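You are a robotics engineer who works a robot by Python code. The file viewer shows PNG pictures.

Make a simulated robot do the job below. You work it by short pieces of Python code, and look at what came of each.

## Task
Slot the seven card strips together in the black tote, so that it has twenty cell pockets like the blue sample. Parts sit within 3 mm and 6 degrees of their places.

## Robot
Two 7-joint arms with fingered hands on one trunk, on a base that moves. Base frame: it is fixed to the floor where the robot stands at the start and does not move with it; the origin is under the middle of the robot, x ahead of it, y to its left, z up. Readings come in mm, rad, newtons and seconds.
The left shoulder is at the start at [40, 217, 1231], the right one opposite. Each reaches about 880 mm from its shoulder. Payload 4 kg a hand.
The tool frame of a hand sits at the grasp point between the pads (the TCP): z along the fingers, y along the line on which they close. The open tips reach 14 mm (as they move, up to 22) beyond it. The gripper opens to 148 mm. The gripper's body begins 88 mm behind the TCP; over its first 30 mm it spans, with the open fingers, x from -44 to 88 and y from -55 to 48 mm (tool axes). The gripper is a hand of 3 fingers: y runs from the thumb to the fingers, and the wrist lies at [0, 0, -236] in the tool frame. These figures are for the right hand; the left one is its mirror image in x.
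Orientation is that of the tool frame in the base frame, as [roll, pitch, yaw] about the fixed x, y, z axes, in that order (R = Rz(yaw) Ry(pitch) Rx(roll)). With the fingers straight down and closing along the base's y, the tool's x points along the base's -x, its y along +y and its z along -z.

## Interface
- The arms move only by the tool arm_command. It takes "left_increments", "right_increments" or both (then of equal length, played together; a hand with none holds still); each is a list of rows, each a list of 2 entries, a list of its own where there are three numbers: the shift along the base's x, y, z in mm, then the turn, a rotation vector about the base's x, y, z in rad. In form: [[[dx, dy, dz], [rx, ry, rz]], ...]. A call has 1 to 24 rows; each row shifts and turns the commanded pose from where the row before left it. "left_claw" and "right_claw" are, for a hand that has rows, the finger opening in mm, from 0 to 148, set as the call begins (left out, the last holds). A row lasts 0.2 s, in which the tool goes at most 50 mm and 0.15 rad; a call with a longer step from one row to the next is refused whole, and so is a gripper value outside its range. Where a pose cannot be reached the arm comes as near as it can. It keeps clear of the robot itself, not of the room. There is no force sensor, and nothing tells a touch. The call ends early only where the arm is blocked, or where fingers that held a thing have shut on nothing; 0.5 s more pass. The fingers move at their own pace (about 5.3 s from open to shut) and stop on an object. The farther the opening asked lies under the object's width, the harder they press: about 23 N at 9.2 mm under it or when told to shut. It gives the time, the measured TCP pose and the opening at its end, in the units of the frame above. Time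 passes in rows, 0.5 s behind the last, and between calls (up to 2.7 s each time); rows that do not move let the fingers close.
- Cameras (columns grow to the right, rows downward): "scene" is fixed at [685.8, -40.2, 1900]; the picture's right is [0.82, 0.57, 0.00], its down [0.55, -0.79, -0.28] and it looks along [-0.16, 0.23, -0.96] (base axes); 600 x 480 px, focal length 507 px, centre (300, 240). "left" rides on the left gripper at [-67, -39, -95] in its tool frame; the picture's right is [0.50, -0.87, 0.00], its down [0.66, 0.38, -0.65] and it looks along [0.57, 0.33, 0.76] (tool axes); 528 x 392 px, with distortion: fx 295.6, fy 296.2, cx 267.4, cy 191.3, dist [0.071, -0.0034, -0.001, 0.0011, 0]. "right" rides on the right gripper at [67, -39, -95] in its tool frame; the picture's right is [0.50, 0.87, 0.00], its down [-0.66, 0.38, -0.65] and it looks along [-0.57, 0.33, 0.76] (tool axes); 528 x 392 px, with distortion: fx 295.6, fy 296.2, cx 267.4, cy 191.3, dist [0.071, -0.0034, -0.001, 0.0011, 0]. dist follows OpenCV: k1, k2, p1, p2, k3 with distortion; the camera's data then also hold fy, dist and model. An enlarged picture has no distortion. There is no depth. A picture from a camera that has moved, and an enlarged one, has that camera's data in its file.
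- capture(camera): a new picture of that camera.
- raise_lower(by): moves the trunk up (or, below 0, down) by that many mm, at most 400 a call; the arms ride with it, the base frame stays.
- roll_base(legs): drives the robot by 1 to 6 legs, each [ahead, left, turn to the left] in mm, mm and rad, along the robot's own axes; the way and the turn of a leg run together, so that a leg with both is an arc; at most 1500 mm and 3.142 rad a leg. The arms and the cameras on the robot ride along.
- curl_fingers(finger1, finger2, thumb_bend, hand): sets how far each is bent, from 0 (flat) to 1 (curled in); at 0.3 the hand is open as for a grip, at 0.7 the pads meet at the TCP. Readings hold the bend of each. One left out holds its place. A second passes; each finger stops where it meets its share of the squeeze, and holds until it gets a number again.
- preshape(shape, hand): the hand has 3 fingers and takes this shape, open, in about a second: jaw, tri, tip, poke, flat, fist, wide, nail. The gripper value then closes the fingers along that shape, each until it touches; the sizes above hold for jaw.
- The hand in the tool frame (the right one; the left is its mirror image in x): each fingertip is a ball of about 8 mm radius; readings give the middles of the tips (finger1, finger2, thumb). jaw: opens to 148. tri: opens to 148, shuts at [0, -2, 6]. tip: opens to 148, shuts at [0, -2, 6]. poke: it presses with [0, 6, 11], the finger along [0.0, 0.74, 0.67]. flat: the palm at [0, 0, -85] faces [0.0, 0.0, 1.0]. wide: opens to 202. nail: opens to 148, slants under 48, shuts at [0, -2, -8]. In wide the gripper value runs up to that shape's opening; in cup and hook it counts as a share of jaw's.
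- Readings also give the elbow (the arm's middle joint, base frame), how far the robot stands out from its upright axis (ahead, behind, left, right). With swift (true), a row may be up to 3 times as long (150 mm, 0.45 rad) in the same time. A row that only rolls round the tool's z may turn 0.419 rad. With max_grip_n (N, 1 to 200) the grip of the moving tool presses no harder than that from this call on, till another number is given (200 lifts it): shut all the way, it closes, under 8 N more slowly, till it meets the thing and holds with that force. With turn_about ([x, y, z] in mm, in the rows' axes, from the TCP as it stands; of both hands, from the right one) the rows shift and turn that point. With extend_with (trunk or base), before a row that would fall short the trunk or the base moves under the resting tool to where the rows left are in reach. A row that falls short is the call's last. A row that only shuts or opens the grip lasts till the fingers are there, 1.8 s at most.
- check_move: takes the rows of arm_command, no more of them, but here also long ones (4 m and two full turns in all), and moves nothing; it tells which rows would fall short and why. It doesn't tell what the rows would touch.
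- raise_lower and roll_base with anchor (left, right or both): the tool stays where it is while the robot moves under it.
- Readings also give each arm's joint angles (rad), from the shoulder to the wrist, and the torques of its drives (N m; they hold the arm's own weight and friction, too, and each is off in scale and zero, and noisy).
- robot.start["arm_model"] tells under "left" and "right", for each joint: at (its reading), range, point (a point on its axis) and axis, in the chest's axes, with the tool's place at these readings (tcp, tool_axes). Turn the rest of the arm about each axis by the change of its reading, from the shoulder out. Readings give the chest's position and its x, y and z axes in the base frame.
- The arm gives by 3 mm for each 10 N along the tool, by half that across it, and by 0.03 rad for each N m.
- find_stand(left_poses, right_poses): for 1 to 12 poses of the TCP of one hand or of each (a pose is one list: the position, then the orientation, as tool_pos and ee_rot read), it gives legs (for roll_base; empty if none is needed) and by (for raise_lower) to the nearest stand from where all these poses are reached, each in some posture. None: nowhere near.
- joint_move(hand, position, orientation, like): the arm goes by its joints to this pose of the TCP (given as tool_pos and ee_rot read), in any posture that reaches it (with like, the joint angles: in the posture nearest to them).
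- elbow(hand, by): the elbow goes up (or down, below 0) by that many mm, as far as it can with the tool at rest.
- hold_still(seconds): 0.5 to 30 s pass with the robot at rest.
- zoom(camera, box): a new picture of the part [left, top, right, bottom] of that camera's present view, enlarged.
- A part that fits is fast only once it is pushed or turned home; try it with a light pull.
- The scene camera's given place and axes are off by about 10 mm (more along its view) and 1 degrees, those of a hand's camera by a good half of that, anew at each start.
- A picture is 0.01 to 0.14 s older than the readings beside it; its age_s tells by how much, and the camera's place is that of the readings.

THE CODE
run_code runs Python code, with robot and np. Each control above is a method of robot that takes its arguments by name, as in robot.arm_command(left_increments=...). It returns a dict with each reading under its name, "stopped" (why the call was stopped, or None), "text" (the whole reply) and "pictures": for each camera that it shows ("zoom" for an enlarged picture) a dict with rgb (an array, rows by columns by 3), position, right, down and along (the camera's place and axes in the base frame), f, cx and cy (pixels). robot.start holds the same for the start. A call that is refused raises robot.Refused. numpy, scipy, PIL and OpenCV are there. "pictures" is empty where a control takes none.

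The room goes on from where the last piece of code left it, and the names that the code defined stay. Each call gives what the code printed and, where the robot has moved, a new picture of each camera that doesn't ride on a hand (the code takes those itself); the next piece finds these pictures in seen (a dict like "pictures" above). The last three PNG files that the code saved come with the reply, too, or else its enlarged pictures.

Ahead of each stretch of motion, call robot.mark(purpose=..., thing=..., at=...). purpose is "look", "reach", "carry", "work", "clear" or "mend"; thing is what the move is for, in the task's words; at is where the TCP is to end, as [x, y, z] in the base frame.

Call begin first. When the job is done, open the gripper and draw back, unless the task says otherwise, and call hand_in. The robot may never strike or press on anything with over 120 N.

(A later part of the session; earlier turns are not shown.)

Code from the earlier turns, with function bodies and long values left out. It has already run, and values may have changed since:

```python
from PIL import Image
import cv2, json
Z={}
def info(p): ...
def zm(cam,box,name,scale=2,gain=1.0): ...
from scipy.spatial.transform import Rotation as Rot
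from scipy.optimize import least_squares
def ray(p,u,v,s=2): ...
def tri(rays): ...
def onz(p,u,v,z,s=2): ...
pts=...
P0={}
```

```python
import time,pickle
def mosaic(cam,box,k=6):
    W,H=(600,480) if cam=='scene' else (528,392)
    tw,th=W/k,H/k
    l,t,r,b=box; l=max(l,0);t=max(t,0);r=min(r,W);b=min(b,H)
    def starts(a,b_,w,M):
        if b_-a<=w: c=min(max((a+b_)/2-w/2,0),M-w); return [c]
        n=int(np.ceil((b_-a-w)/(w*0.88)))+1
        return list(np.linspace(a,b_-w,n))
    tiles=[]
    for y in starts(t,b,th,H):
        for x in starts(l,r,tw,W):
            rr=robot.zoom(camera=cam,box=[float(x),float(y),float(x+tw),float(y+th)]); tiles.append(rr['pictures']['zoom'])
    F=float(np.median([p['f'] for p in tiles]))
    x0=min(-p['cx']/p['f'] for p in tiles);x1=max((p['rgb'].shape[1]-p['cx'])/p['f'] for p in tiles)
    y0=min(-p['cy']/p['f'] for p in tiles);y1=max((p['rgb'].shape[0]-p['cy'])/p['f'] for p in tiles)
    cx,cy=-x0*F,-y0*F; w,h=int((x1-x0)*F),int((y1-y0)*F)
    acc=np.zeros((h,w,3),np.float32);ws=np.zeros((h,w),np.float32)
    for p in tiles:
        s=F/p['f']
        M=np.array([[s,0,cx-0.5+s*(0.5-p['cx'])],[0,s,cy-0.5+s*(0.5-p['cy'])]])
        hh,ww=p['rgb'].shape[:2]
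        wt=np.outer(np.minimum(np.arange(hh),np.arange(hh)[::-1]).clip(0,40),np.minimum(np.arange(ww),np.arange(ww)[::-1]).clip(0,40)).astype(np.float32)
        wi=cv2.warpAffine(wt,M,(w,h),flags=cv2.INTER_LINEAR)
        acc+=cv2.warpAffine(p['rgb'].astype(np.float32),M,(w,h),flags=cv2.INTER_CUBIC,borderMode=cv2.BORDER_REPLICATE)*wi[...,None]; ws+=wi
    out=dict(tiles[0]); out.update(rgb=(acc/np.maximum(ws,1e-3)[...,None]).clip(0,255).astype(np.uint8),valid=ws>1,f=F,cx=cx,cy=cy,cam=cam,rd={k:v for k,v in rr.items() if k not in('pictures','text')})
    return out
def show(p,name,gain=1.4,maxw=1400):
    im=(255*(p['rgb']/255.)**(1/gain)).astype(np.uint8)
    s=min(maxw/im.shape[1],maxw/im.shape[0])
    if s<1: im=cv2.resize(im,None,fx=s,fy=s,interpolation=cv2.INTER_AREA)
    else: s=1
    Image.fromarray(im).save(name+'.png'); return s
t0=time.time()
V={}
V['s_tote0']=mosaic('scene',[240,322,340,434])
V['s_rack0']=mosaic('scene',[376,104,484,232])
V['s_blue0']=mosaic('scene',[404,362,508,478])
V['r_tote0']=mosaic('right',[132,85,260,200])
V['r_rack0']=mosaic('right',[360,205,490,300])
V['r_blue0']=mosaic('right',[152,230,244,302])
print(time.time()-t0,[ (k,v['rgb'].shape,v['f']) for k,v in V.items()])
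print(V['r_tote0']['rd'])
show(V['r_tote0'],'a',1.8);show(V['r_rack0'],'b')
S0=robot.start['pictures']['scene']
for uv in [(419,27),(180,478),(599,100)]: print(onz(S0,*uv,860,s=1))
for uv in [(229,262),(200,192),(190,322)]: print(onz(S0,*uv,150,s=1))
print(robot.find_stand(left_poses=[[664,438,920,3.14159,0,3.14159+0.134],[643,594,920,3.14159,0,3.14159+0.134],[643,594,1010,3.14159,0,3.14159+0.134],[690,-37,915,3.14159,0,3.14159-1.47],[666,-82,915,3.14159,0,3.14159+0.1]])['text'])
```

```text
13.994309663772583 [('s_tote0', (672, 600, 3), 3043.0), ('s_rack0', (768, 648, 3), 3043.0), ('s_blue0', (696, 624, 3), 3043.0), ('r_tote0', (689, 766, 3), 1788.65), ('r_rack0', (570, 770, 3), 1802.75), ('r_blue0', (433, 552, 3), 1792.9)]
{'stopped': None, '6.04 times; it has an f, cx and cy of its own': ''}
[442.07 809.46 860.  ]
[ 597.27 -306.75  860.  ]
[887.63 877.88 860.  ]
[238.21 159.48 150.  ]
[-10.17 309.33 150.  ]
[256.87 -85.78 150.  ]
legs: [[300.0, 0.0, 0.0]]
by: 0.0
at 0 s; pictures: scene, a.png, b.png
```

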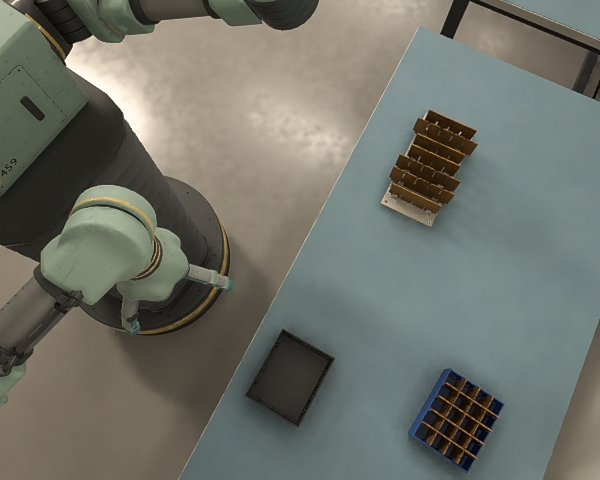

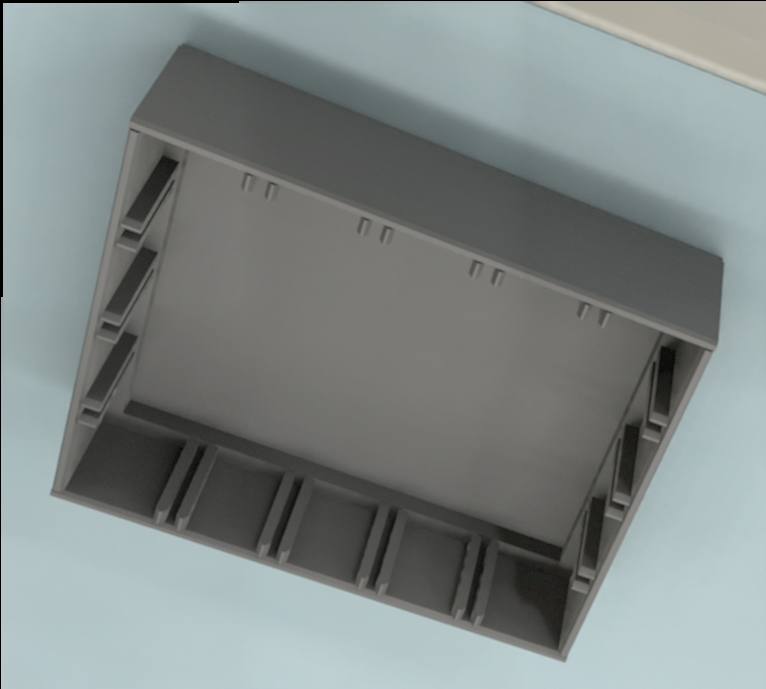

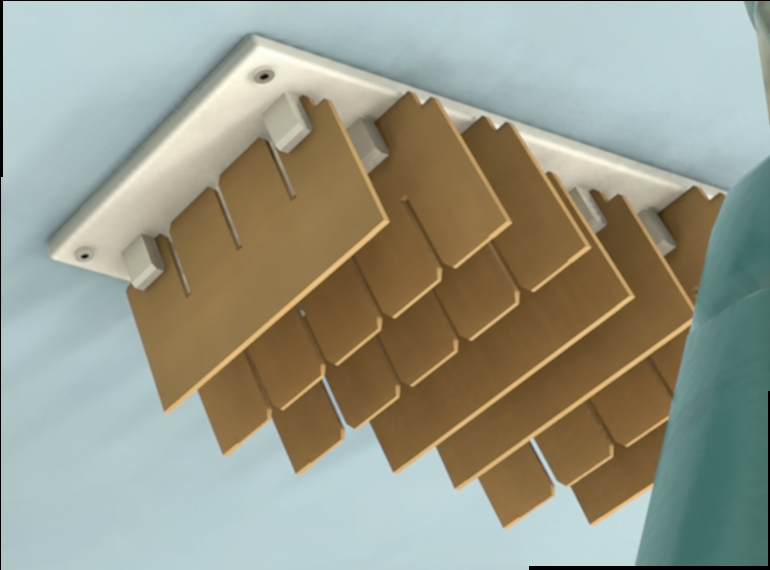

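```python
AM=robot.start['arm_model']
def fk(h,q):
    m=AM[h]; R=np.eye(3);t=np.zeros(3);pts=[]
    for i in range(7):
        p=np.array(m['point'][i]);a=np.array(m['axis'][i]);a=a/np.linalg.norm(a)
        pts.append(R@p+t)
        Ri=Rot.from_rotvec(a*(q[i]-m['at'][i])).as_matrix()
        t=R@(p-Ri@p)+t;R=R@Ri
    return R@np.array(m['tcp'])+t,R@np.array(m['tool_axes']).T,pts
RD=np.diag([-1.,1,-1])
def Rz(d): return Rot.from_euler('z',d,degrees=True).as_matrix()
def ik(h,p,R,q0,chest):
    lo,hi=np.array(AM[h]['range']).T
    def f(q):
        a,b,_=fk(h,q); return np.r_[a+chest-p,300*Rot.from_matrix(b@R.T).as_rotvec(),1.0*(q-q0)]
    s=least_squares(f,np.clip(q0,lo+1e-3,hi-1e-3),bounds=(lo,hi)); return s.x,np.linalg.norm(s.fun[:6]),fk(h,s.x)[2][3]+chest
for dx,dy in [(230,0),(230,40)]:
    ch=np.array([5.4+dx,1.5+dy,1230.6]);print(dx,dy)
    q=np.array(AM['left']['at'])
    for p,ps in [((664,438,990),7.7),((664,438,920),7.7),((643,594,920),7.7),((690,-37,990),-84),((690,-37,915),-84),((635,-43,915),-84),((666,-82,915),5.7)]:
        q,e,el=ik('left',np.array(p),Rz(ps)@RD,q,ch);print(p,ps,q,round(e,2),el)
    q=np.array(AM['right']['at'])
    for p,ps in [((562,-285,1055),15),((580,-280,1040),20)]:
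        q,e,el=ik('right',np.array(p),Rz(ps)@RD,q,ch);print(p,ps,q,round(e,2),el)
```

```text
230 0
(664, 438, 990) 7.7 [ 1.23 -0.17  1.16  1.8   0.77  2.59  2.28] 0.01 [ 618.77  181.62 1124.46]
(664, 438, 920) 7.7 [ 1.02 -0.15  1.11  1.77  0.97  2.65  2.36] 0.0 [ 589.88  188.19 1055.08]
(643, 594, 920) 7.7 [1.01 0.27 1.12 1.38 1.19 2.62 2.39] 0.0 [ 570.26  340.94 1062.46]
(690, -37, 990) -84 [ 1.11 -0.03 -0.91  1.43  2.83  2.86  3.  ] 53.16 [ 605.69  183.17 1088.38]
(690, -37, 915) -84 [ 0.91 -0.04 -0.88  1.52  2.61  2.86  3.  ] 23.25 [ 569.39  180.36 1023.47]
(635, -43, 915) -84 [ 0.8  -0.02 -0.88  1.66  2.58  2.86  3.  ] 58.28 [545.44 185.23 992.05]
(666, -82, 915) 5.7 [ 0.34 -0.4  -0.05  1.91  1.51  2.86  3.  ] 224.52 [410.86  72.68 925.6 ]
(562, -285, 1055) 15 [ 1.79  1.15 -1.6   2.38 -2.04  1.99  1.89] 0.01 [ 443.76 -537.23 1269.74]
(580, -280, 1040) 20 [ 1.76  1.11 -1.63  2.33 -2.07  1.94  1.81] 0.0 [ 456.67 -530.43 1265.13]
230 40
(664, 438, 990) 7.7 [ 1.22 -0.27  1.14  1.88  0.73  2.61  2.29] 0.01 [ 612.06  184.02 1121.67]
(664, 438, 920) 7.7 [ 1.   -0.25  1.07  1.85  0.92  2.67  2.37] 0.0 [ 582.66  191.82 1051.76]
(643, 594, 920) 7.7 [1.02 0.16 1.13 1.53 1.08 2.66 2.31] 0.0 [ 580.59  340.52 1056.29]
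(690, -37, 990) -84 [ 1.12 -0.16 -0.9   1.3   2.74  2.86  3.  ] 48.05 [ 600.32  176.68 1094.35]
(690, -37, 915) -84 [ 0.91 -0.15 -0.87  1.42  2.53  2.86  3.  ] 17.95 [ 565.05  178.14 1028.93]
(635, -43, 915) -84 [ 0.8  -0.15 -0.88  1.53  2.49  2.86  3.  ] 53.33 [542.04 178.08 999.04]
(666, -82, 915) 5.7 [ 0.33 -0.4  -0.1   1.9   1.55  2.86  3.  ] 250.66 [409.37 111.5  925.48]
(562, -285, 1055) 15 [ 1.83  1.26 -1.64  2.34 -2.06  2.02  1.72] 0.01 [ 406.17 -515.41 1265.01]
(580, -280, 1040) 20 [ 1.79  1.22 -1.67  2.29 -2.08  1.96  1.65] 0.0 [ 421.09 -509.32 1261.98]
at 0 s; pictures: none, as the robot has not moved
```

```python
for dx,dy in [(230,0)]:
    ch=np.array([5.4+dx,1.5+dy,1230.6]);print(dx,dy)
    for off in [0,-180]:
        q=np.array(AM['right']['at']);print('off',off)
        if off: q[6]-=3.14
        for p,ps in [((664,438,990),7.7),((664,438,920),7.7),((643,594,920),7.7),((690,-37,990),-84),((690,-37,915),-84),((635,-43,915),-84),((666,-82,915),5.7),((666,-82,990),5.7),((690,-37,990),96)]:
            q,e,el=ik('left',np.array(p),Rz(ps+off)@RD,q,ch);print(p,ps+off,q,round(e,2),el)
```

```text
230 0
off 0
(664, 438, 990) 7.7 [ 1.91  1.23 -2.03  1.8  -2.01  1.69 -1.41] 0.02 [ 412.69  551.97 1268.52]
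(664, 438, 920) 7.7 [ 1.73  1.21 -2.04  1.77 -2.    1.48 -1.32] 0.0 [ 423.51  548.97 1244.15]
(643, 594, 920) 7.7 [ 1.74  1.35 -2.07  1.39 -1.9   1.5  -1.86] 0.01 [ 377.28  566.77 1237.12]
(690, -37, 990) -84 [ 1.76  0.11 -1.85  1.62 -1.85  1.55 -2.03] 0.0 [ 631.29  227.55 1293.12]
(690, -37, 915) -84 [ 1.62  0.09 -1.91  1.59 -1.94  1.46 -1.98] 0.0 [ 636.44  221.41 1241.95]
(635, -43, 915) -84 [ 1.62  0.09 -1.9   1.79 -2.01  1.47 -1.77] 0.0 [ 636.45  220.98 1241.73]
(666, -82, 915) 5.7 [ 1.46  0.02 -1.7   1.56 -2.2   1.73 -0.44] 0.01 [ 633.5   192.49 1190.7 ]
(666, -82, 990) 5.7 [ 1.6   0.02 -1.63  1.6  -2.11  1.83 -0.48] 0.0 [ 635.86  195.2  1241.77]
(690, -37, 990) 96 [ 1.43  0.13 -1.41  1.62 -2.44  2.14  0.84] 0.01 [ 633.49  233.92 1187.49]
off -180
(664, 438, 990) -172.3 [ 2.07  0.84 -2.57  2.38 -2.49  1.29 -3.  ] 198.72 [ 506.27  477.46 1333.75]
(664, 438, 920) -172.3 [ 1.84  0.92 -2.57  2.21 -2.65  1.12 -3.  ] 178.4 [ 502.12  497.17 1272.33]
(643, 594, 920) -172.3 [ 1.53  1.34 -2.57  1.37 -2.86 -0.14 -3.  ] 224.23 [ 369.94  567.83 1203.52]
(690, -37, 990) -264 [ 2.54 -0.4  -2.57  1.85 -2.86 -0.62 -2.29] 115.4 [ 476.95   58.24 1489.77]
(690, -37, 915) -264 [ 2.41 -0.4  -2.57  2.09 -2.86 -0.02 -2.64] 147.31 [ 508.04   58.28 1461.43]
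(635, -43, 915) -264 [ 2.4  -0.4  -2.57  2.15 -2.86 -0.01 -2.64] 108.37 [ 511.37   58.29 1457.93]
(666, -82, 915) -174.3 [ 1.97 -0.21 -2.36  1.77 -1.57  0.77 -3.  ] 42.77 [ 603.75  120.3  1349.23]
(666, -82, 990) -174.3 [ 2.09 -0.13 -2.23  1.87 -1.57  0.88 -3.  ] 58.18 [ 591.08  146.19 1394.26]
(690, -37, 990) -84 [ 2.07 -0.07 -2.31  1.62 -1.21  1.02 -2.06] 0.01 [ 597.1   168.5  1390.33]
at 0 s; pictures: none, as the robot has not moved
```

```python
LAST={}
def keep(r,pr=True):
    global LAST
    LAST={k:v for k,v in r.items() if k!='pictures'}
    if pr: print(r['text'])
    return r
robot.mark(purpose='reach',thing='first long card strip in the rack',at=[664,440,925])
r=keep(robot.roll_base(legs=[[230,0,0]]))
try:
    r=keep(robot.joint_move(hand='left',position=[655,440,1070],orientation=[np.pi,0,-np.pi+np.radians(7.7)],like=[1.95,1.2,-1.85,1.8,-2.0,1.9,-1.4]))
except robot.Refused as e: print('refused',e)
```

```text
t: 2.6
left_tool_pos: [428.3, 575.7, 1150.9]
left_ee_rot: [-3.142, -0.003, 3.139]
left_finger_gap: 147.7
left_shape: jaw
left_bend: [0.3, 0.3, 0.3]
left_fingertips: [[-71.1, 41.0, 5.6], [71.1, 41.2, 6.1], [0.5, -82.1, 6.3]]
left_joint angles: [1.861, 0.325, 1.196, 1.937, 0.475, 2.136, 1.634]
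left_joint torques: [13.4, -2.52, -6.92, -1.69, -0.08, -0.11, 0.0]
left_elbow: [591.3, 358.3, 1338.7]
right_tool_pos: [682.5, -38.9, 1190.1]
right_ee_rot: [-3.14, -0.005, 3.139]
right_finger_gap: 147.8
right_shape: jaw
right_bend: [0.3, 0.3, 0.3]
right_fingertips: [[71.2, 40.7, 5.8], [-70.9, 41.2, 5.1], [-0.3, -81.8, 6.2]]
right_joint angles: [1.955, 0.311, -1.471, 1.646, -1.95, 2.18, 2.196]
right_joint torques: [18.62, 0.96, 7.6, -1.76, 0.08, 0.2, 0.01]
right_elbow: [599.7, -299.5, 1369.4]
trunk travel left (down, up): [-402.0, 104.0]
robot x, y, heading: [233.4, -4.9, -0.004]
stands out: [535.0, 276.0, 631.0, 360.0]
chest position: [237.4, 2.2, 1230.4]
chest axes: [[1.0, -0.0034, -0.0055], [0.0034, 1.0, -0.0014], [0.0055, 0.0013, 1.0]]
t: 13.0
left_tool_pos: [654.5, 440.5, 1070.1]
left_ee_rot: [-3.137, 0.001, -3.008]
left_finger_gap: 147.7
left_shape: jaw
left_bend: [0.3, 0.3, 0.3]
left_fingertips: [[-71.1, 41.0, 5.6], [71.1, 41.2, 6.1], [0.5, -82.1, 6.3]]
left_joint angles: [2.014, 1.272, -1.876, 1.824, -2.093, 2.023, -1.569]
left_joint torques: [11.93, -5.54, 6.73, -1.11, -0.06, 0.06, 0.1]
left_elbow: [397.1, 555.6, 1279.3]
right_tool_pos: [680.9, -37.9, 1188.3]
right_ee_rot: [-3.14, -0.003, 3.139]
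right_finger_gap: 147.8
right_shape: jaw
right_bend: [0.3, 0.3, 0.3]
right_fingertips: [[71.2, 40.7, 5.8], [-70.9, 41.2, 5.1], [-0.3, -81.8, 6.2]]
right_joint angles: [1.958, 0.312, -1.475, 1.649, -1.943, 2.175, 2.199]
right_joint torques: [17.91, 1.14, 7.16, -1.41, 0.0, 0.13, 0.03]
right_elbow: [600.1, -303.2, 1368.9]
trunk travel left (down, up): [-402.0, 104.0]
robot x, y, heading: [233.3, -4.9, -0.004]
stands out: [534.0, 276.0, 629.0, 360.0]
chest position: [234.5, 2.6, 1230.7]
chest axes: [[1.0, -0.0033, -0.0041], [0.0033, 1.0, -0.0017], [0.0041, 0.0017, 1.0]]
at 13 s; pictures: scene
```

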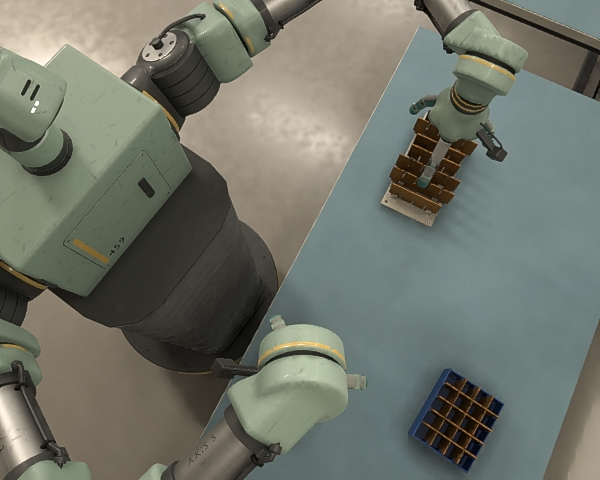

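```python
def cap(c,name=None,gain=1.3):
    r=robot.capture(camera=c); p=r['pictures'][c]
    im=(255*(p['rgb']/255.)**(1/gain)).astype(np.uint8)
    Image.fromarray(cv2.resize(im,None,fx=2,fy=2,interpolation=cv2.INTER_CUBIC)).save((name or c)+'.png'); return p
print(info(cap('left')));print(info(cap('right')))
zm('scene',[390,85,530,197],'hand',gain=1.3);
```

```text
{'position': [726.6, 413.0, 1163.6], 'right': [-0.3809, -0.9247, 0.0031], 'down': [-0.7011, 0.2909, 0.6511], 'along': [-0.6029, 0.2458, -0.759], 'f': 295.6, 'cx': 267.4, 'cy': 191.3, 'fy': 296.2, 'dist': [0.071, -0.0034, -0.001, 0.0011, 0.0], 'model': 'radial', 'age_s': 0.11}
{'position': [614.6, -76.4, 1285.7], 'right': [-0.4956, 0.8685, 0.0017], 'down': [0.6585, 0.3746, 0.6527], 'along': [0.5662, 0.3247, -0.7576], 'f': 295.6, 'cx': 267.4, 'cy': 191.3, 'fy': 296.2, 'dist': [0.071, -0.0034, -0.001, 0.0011, 0.0], 'model': 'radial', 'age_s': 0.097}
at 13 s; pictures: left.png, right.png, hand.png
```

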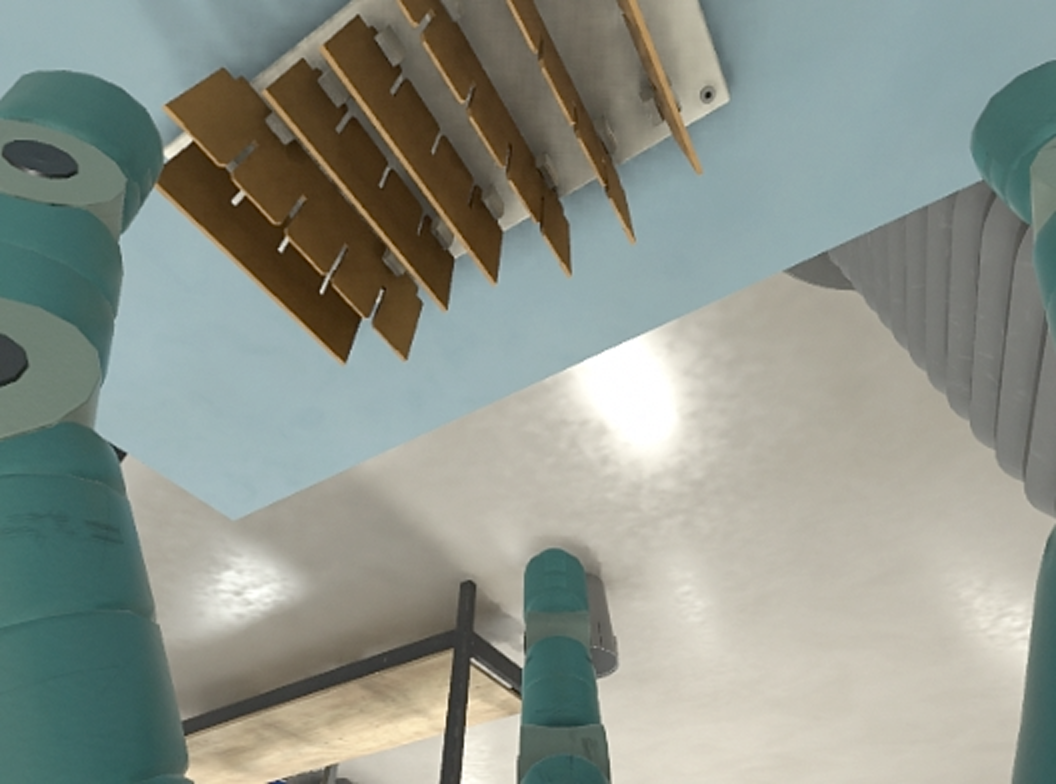

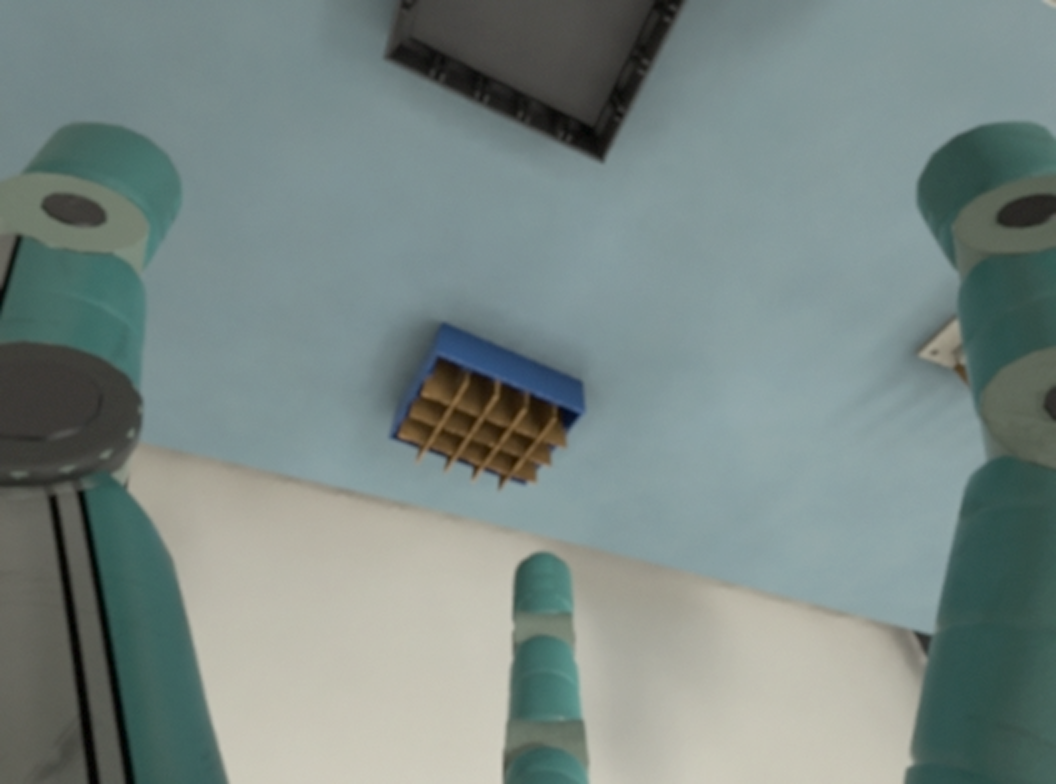

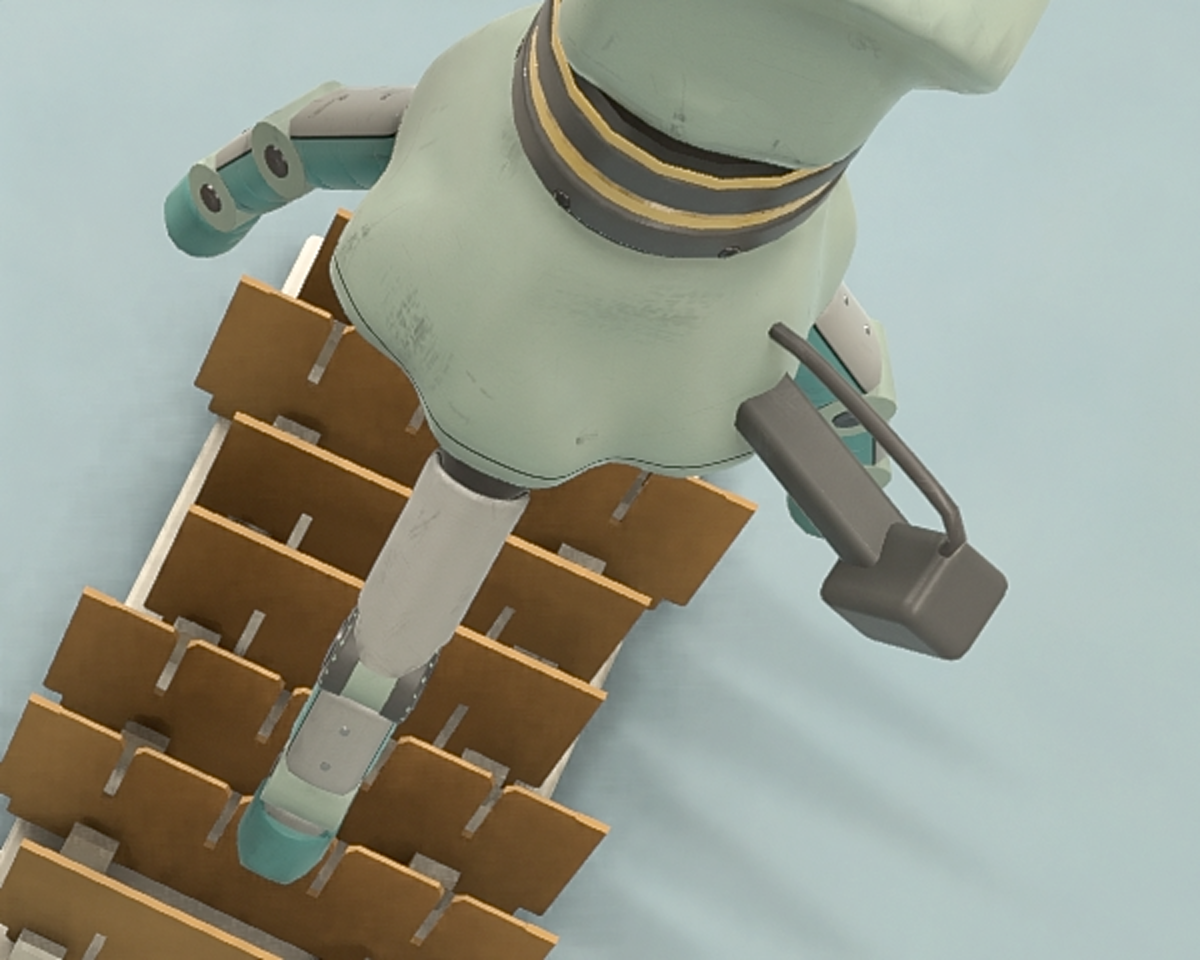

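```python
def tool(h,L=None):
    L=L or LAST
    return np.array(L[h+'_tool_pos'],float),Rot.from_euler('xyz',L[h+'_ee_rot']).as_matrix()
def snap(name,cam,box,k=6):
    p=mosaic(cam,box,k); p['rd']=dict(LAST); p['cmd']={h:(CMD[h][0].copy(),CMD[h][1].copy()) for h in CMD}; V[name]=p; return p
CMD={'left':[np.array([655.,440,1070]),Rz(7.7)@RD],'right':list(tool('right'))}
snap('l_rack1','left',[70,0,375,190],4)
snap('r_tote1','right',[188,0,348,86])
snap('r_blue1','right',[190,156,298,250])
snap('s_hand1','scene',[376,85,520,232])
def ease(n):
    s=np.linspace(0,1,n+1); return 0.5-0.5*np.cos(np.pi*s) if n>2 else s
def line(h,p,R,n):
    p0,R0=CMD[h]; rv=Rot.from_matrix(R@R0.T).as_rotvec()
    return [(p0+(np.array(p)-p0)*s,Rot.from_rotvec(rv*s).as_matrix()@R0) for s in ease(n)[1:]]
def torows(h,poses):
    p0,R0=CMD[h];rows=[]
    for p,R in poses:
        rows.append([(p-p0).tolist(),Rot.from_matrix(R@R0.T).as_rotvec().tolist()]);p0,R0=p,R
    return rows
def brief(r):
    p,R=tool('left',r)
    print('t',r['t'],'stopped',r['stopped'],'pos',p,'err',p-CMD['left'][0],'rot err deg',Rot.from_matrix(R@CMD['left'][1].T).as_rotvec(degrees=True),'gap',r['left_finger_gap'],'tips',r['left_fingertips'],'bend',r['left_bend'])
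    print('  q',r['left_joint angles'],'tau',r['left_joint torques'],'chest',r['chest position'])
def play(left=None,right=None,**kw):
    a=dict(kw)
    if left: a['left_increments']=torows('left',left)
    if right: a['right_increments']=torows('right',right)
    r=keep(robot.arm_command(**a),False)
    if left: CMD['left']=[left[-1][0].copy(),left[-1][1].copy()]
    if right: CMD['right']=[right[-1][0].copy(),right[-1][1].copy()]
    brief(r)
    if r['stopped']: print(r['text'])
    return r
Lp=line('left',[664,441,962],Rz(7.7)@RD,22); Rp=line('right',[565,-283,1055],Rz(20)@RD,22)
print(robot.check_move(left_increments=torows('left',Lp),right_increments=torows('right',Rp))['text'])
```

```text
every row is in reach
left fingertips at the last pose, as now bent (base frame): [[729.0, 491.0, 956.0], [588.0, 472.0, 956.0], [675.0, 360.0, 956.0]]
right fingertips at the last pose, as now bent (base frame): [[482.0, -270.0, 1052.0], [616.0, -222.0, 1052.0], [591.0, -361.0, 1052.0]]
at 13 s; pictures: scene, 066_zoom.png, 067_zoom.png, 068_zoom.png
```

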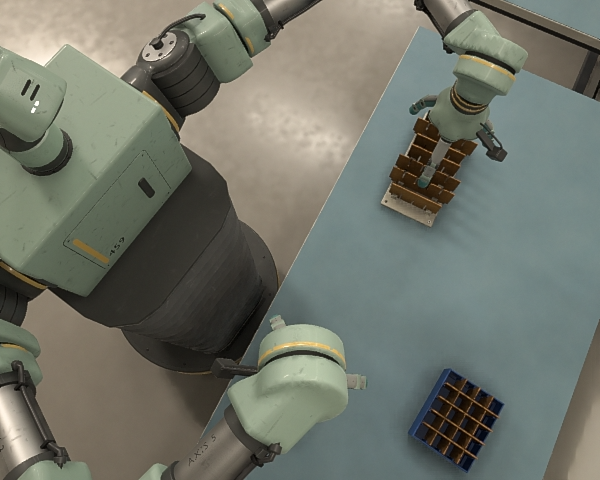

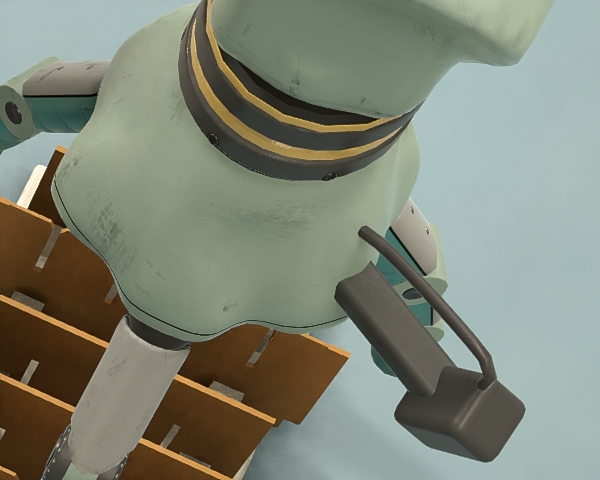

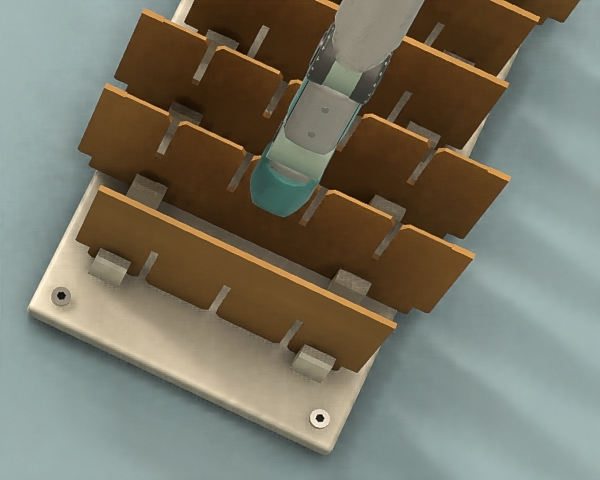

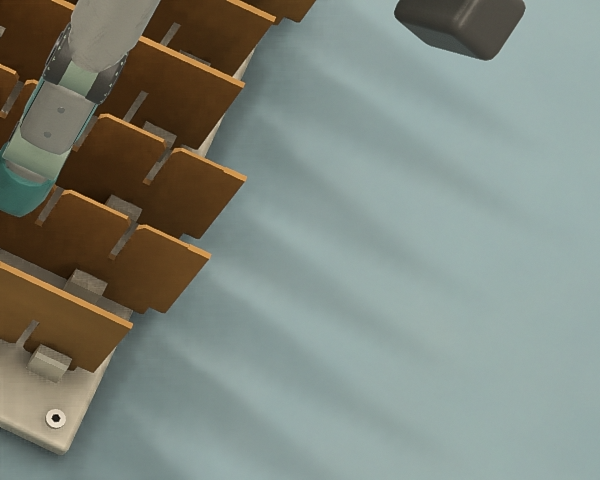

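```python
pl=robot.capture(camera='left')['pictures']['left']
def rayd(p,u,v,s=2):
    K=np.array([[p['f'],0,p['cx']],[0,p['fy'],p['cy']],[0,0,1]])
    x,y=cv2.undistortPoints(np.array([[[u/s,v/s]]],float),K,np.array(p['dist'],float))[0,0]
    d=np.array(p['along'])+np.array(p['right'])*x+np.array(p['down'])*y
    return np.array(p['position'],float),d/np.linalg.norm(d)
for k,uv in dict(s0N=(700,173),s1N=(633,241),s2N=(570,275),s3N=(496,284),screwN=(707,94),s5F=(165,106),s4F=(265,93),s3F=(322,47)).items():
    print(k,tri([ray(Z[n],u,w) for n,u,w in pts[k]]+[rayd(pl,*uv)]),tri([ray(Z[n],u,w) for n,u,w in pts[k][1:]]+[rayd(pl,*uv)]))
show(V['l_rack1'],'a')
```

```text
s0N (array([614.31, 390.38, 930.25]), [5.49, 1.95, 4.17]) (array([614.84, 387.64, 928.84]), [1.47, 1.47])
s1N (array([596.08, 423.34, 930.02]), [5.98, 1.64, 4.77]) (array([596.63, 420.26, 928.82]), [1.71, 1.71])
s2N (array([591.56, 454.16, 930.48]), [6.08, 1.58, 4.7]) (array([592.15, 450.86, 929.57]), [1.46, 1.46])
s3N (array([600.61, 487.52, 930.38]), [6.42, 1.61, 5.01]) (array([600.89, 483.59, 929.78]), [1.39, 1.39])
screwN (array([620.88, 373.58, 870.84]), [5.82, 2.58, 3.91]) (array([621.49, 370.75, 869.1 ]), [1.16, 1.16])
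s5F (array([713.63, 569.14, 927.57]), [5.94, 1.9, 4.56]) (array([713.15, 563.23, 929.17]), [0.6, 0.6])
s4F (array([704.62, 531.37, 928.81]), [5.85, 2.03, 4.16]) (array([704.2 , 526.73, 929.4 ]), [0.32, 0.32])
s3F (array([708.42, 503.49, 928.81]), [5.99, 1.96, 4.23]) (array([708.31, 499.62, 928.55]), [0.75, 0.75])
at 13 s; pictures: a.png
```

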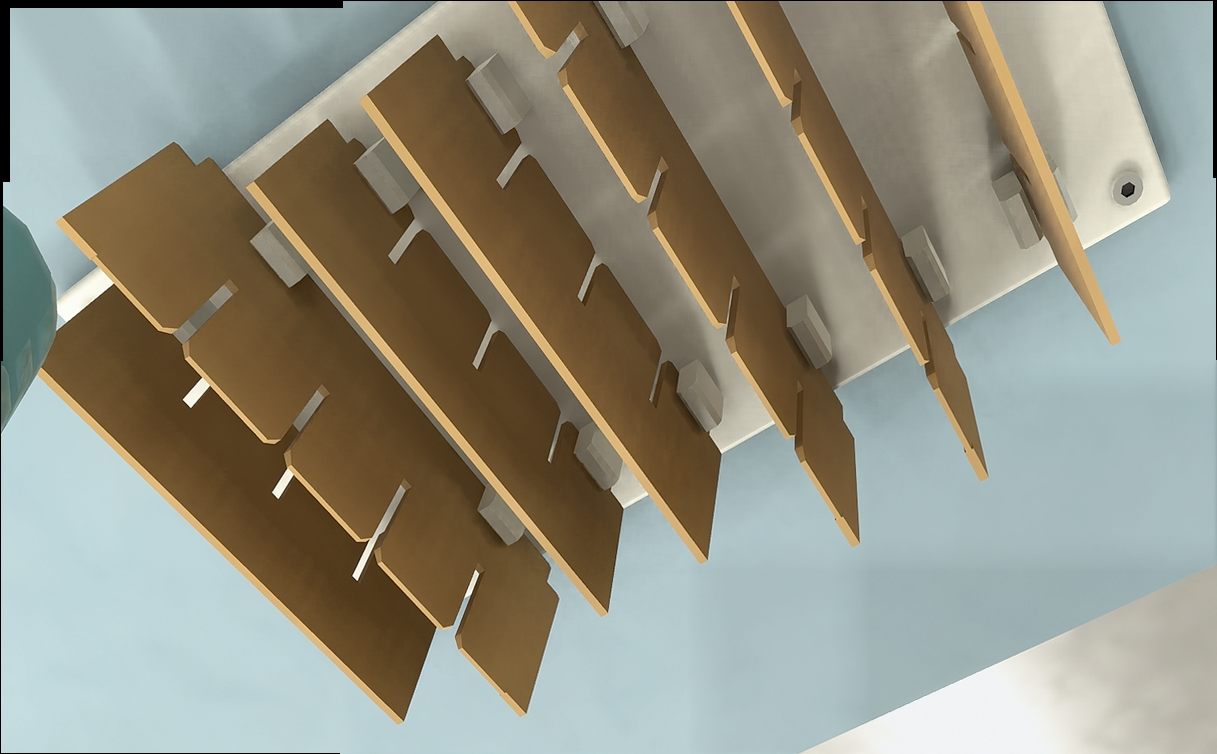

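```python
robot.mark(purpose='reach',thing='first long card strip in the rack',at=[664,432,925])
Lp=line('left',[664,432,963],Rz(7.7)@RD,22); Rp=line('right',[565,-283,1055],Rz(20)@RD,22)
r=play(Lp,Rp,left_claw=22)
print(r['text'])
cap('left');cap('right');zm('scene',[380,130,490,218],'hand',gain=1.3);
```

```text
t 18.7 stopped None pos [663.4 432.3 962.5] err [-0.6  0.3 -0.5] rot err deg [-0.25 -0.09 -0.05] gap 23.0 tips [[-15.8, 9.1, 6.2], [16.0, 8.9, 6.4], [0.0, -18.9, 6.3]] bend [0.64, 0.64, 0.64]
  q [1.726, 1.257, -1.869, 1.829, -2.075, 1.688, -1.382] tau [11.62, -1.44, 6.52, -1.04, 0.04, -0.01, -0.01] chest [233.2, 0.3, 1229.1]
t: 18.7
left_tool_pos: [663.4, 432.3, 962.5]
left_ee_rot: [-3.137, 0.001, -3.008]
left_finger_gap: 23.0
left_shape: jaw
left_bend: [0.64, 0.64, 0.64]
left_fingertips: [[-15.8, 9.1, 6.2], [16.0, 8.9, 6.4], [0.0, -18.9, 6.3]]
left_joint angles: [1.726, 1.257, -1.869, 1.829, -2.075, 1.688, -1.382]
left_joint torques: [11.62, -1.44, 6.52, -1.04, 0.04, -0.01, -0.01]
left_elbow: [412.7, 557.3, 1245.6]
right_tool_pos: [562.3, -284.1, 1057.8]
right_ee_rot: [3.138, 0.006, -2.796]
right_finger_gap: 147.8
right_shape: jaw
right_bend: [0.3, 0.3, 0.3]
right_fingertips: [[71.2, 40.7, 5.8], [-70.9, 41.2, 5.1], [-0.3, -81.8, 6.2]]
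right_joint angles: [1.782, 1.148, -1.56, 2.388, -2.035, 2.011, 1.801]
right_joint torques: [11.7, -1.44, 6.87, -0.52, 0.12, 0.21, -0.04]
right_elbow: [440.8, -537.7, 1264.5]
left joints allow a turn about the tool's z of: [1.571, -4.538]
right joints allow a turn about the tool's z of: [1.222, -4.887]
trunk travel left (down, up): [-402.0, 104.0]
robot x, y, heading: [233.3, -4.9, -0.004]
stands out: [531.0, 276.0, 626.0, 599.0]
chest position: [233.2, 0.3, 1229.1]
chest axes: [[1.0, -0.0033, -0.0035], [0.0033, 1.0, -0.0005], [0.0035, 0.0004, 1.0]]
at 19 s; pictures: scene, left.png, right.png, hand.png
```

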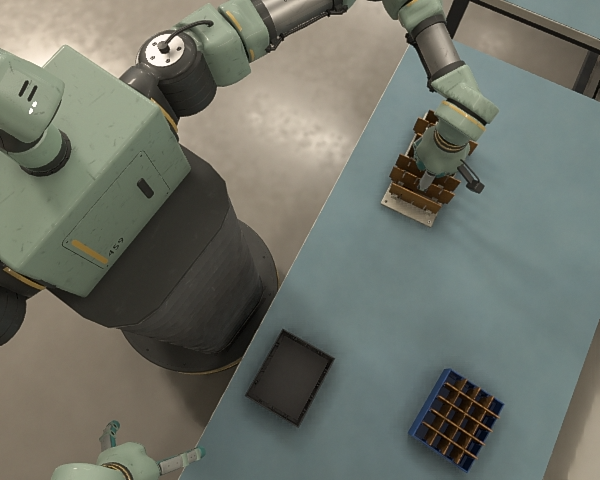

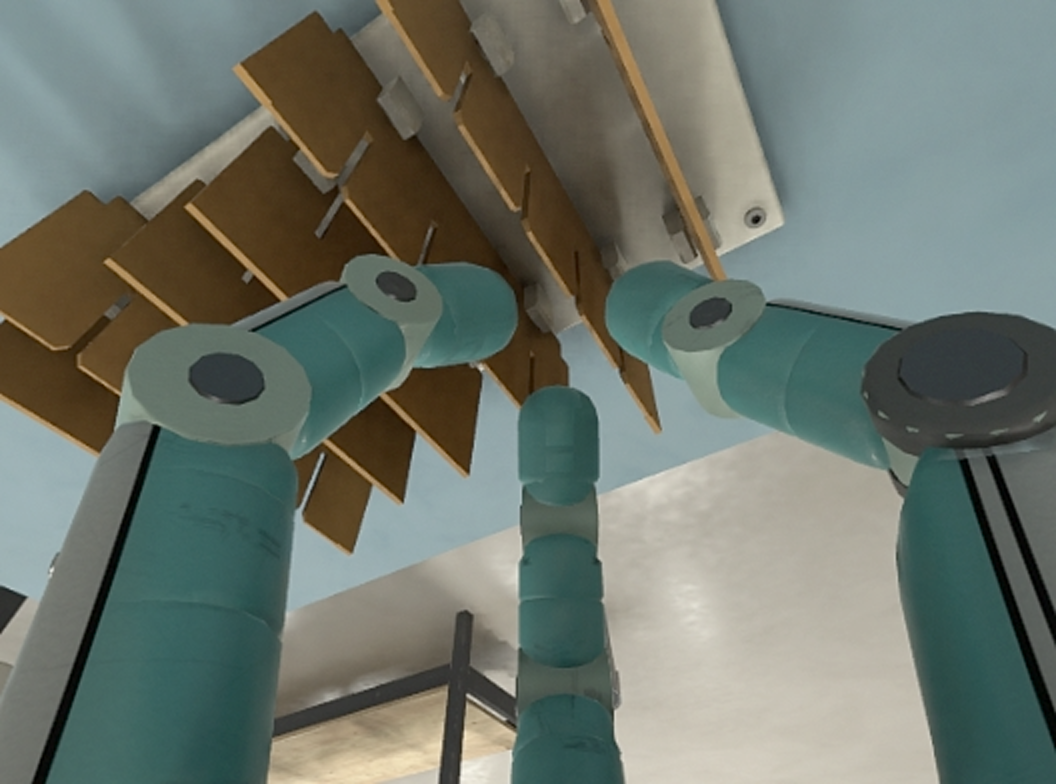

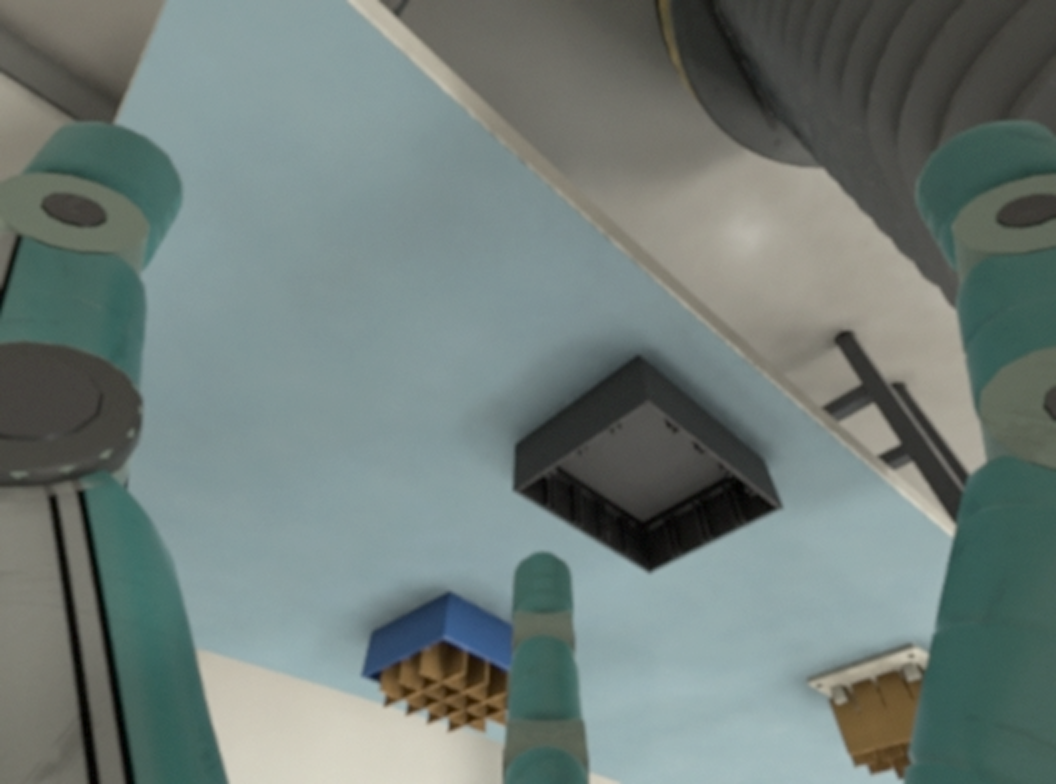

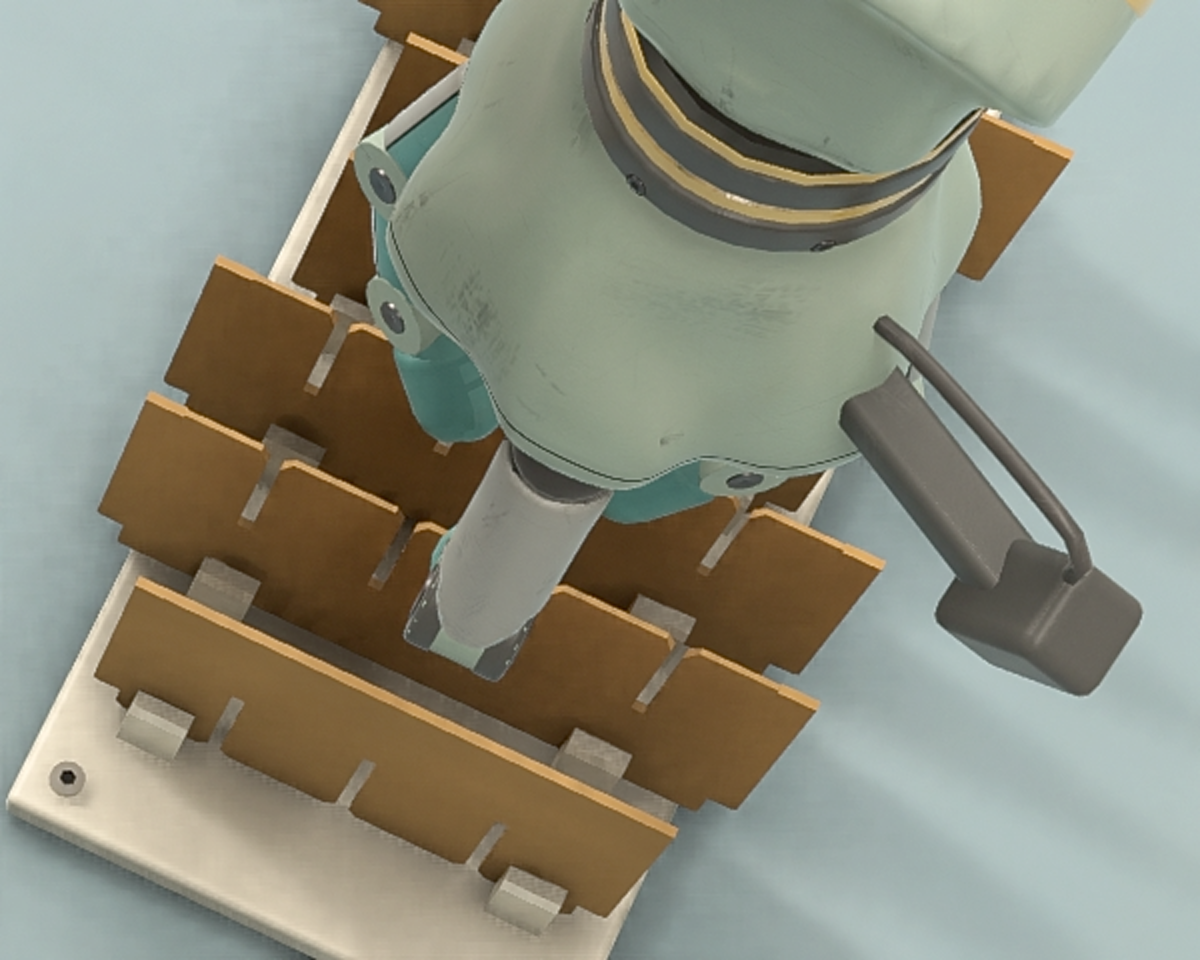

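```python
snap('l_rack2','left',[0,0,528,392],3)
snap('r_tote2','right',[250,170,398,294])
snap('r_blue2','right',[176,290,264,372])
snap('r_rack2','right',[396,316,484,392])
snap('s_hand2','scene',[376,130,490,232])
print(show(V['l_rack2'],'a',maxw=1700));show(V['r_tote2'],'b',1.8);show(V['r_rack2'],'c')
```

```text
1
at 19 s; pictures: a.png, b.png, c.png
```

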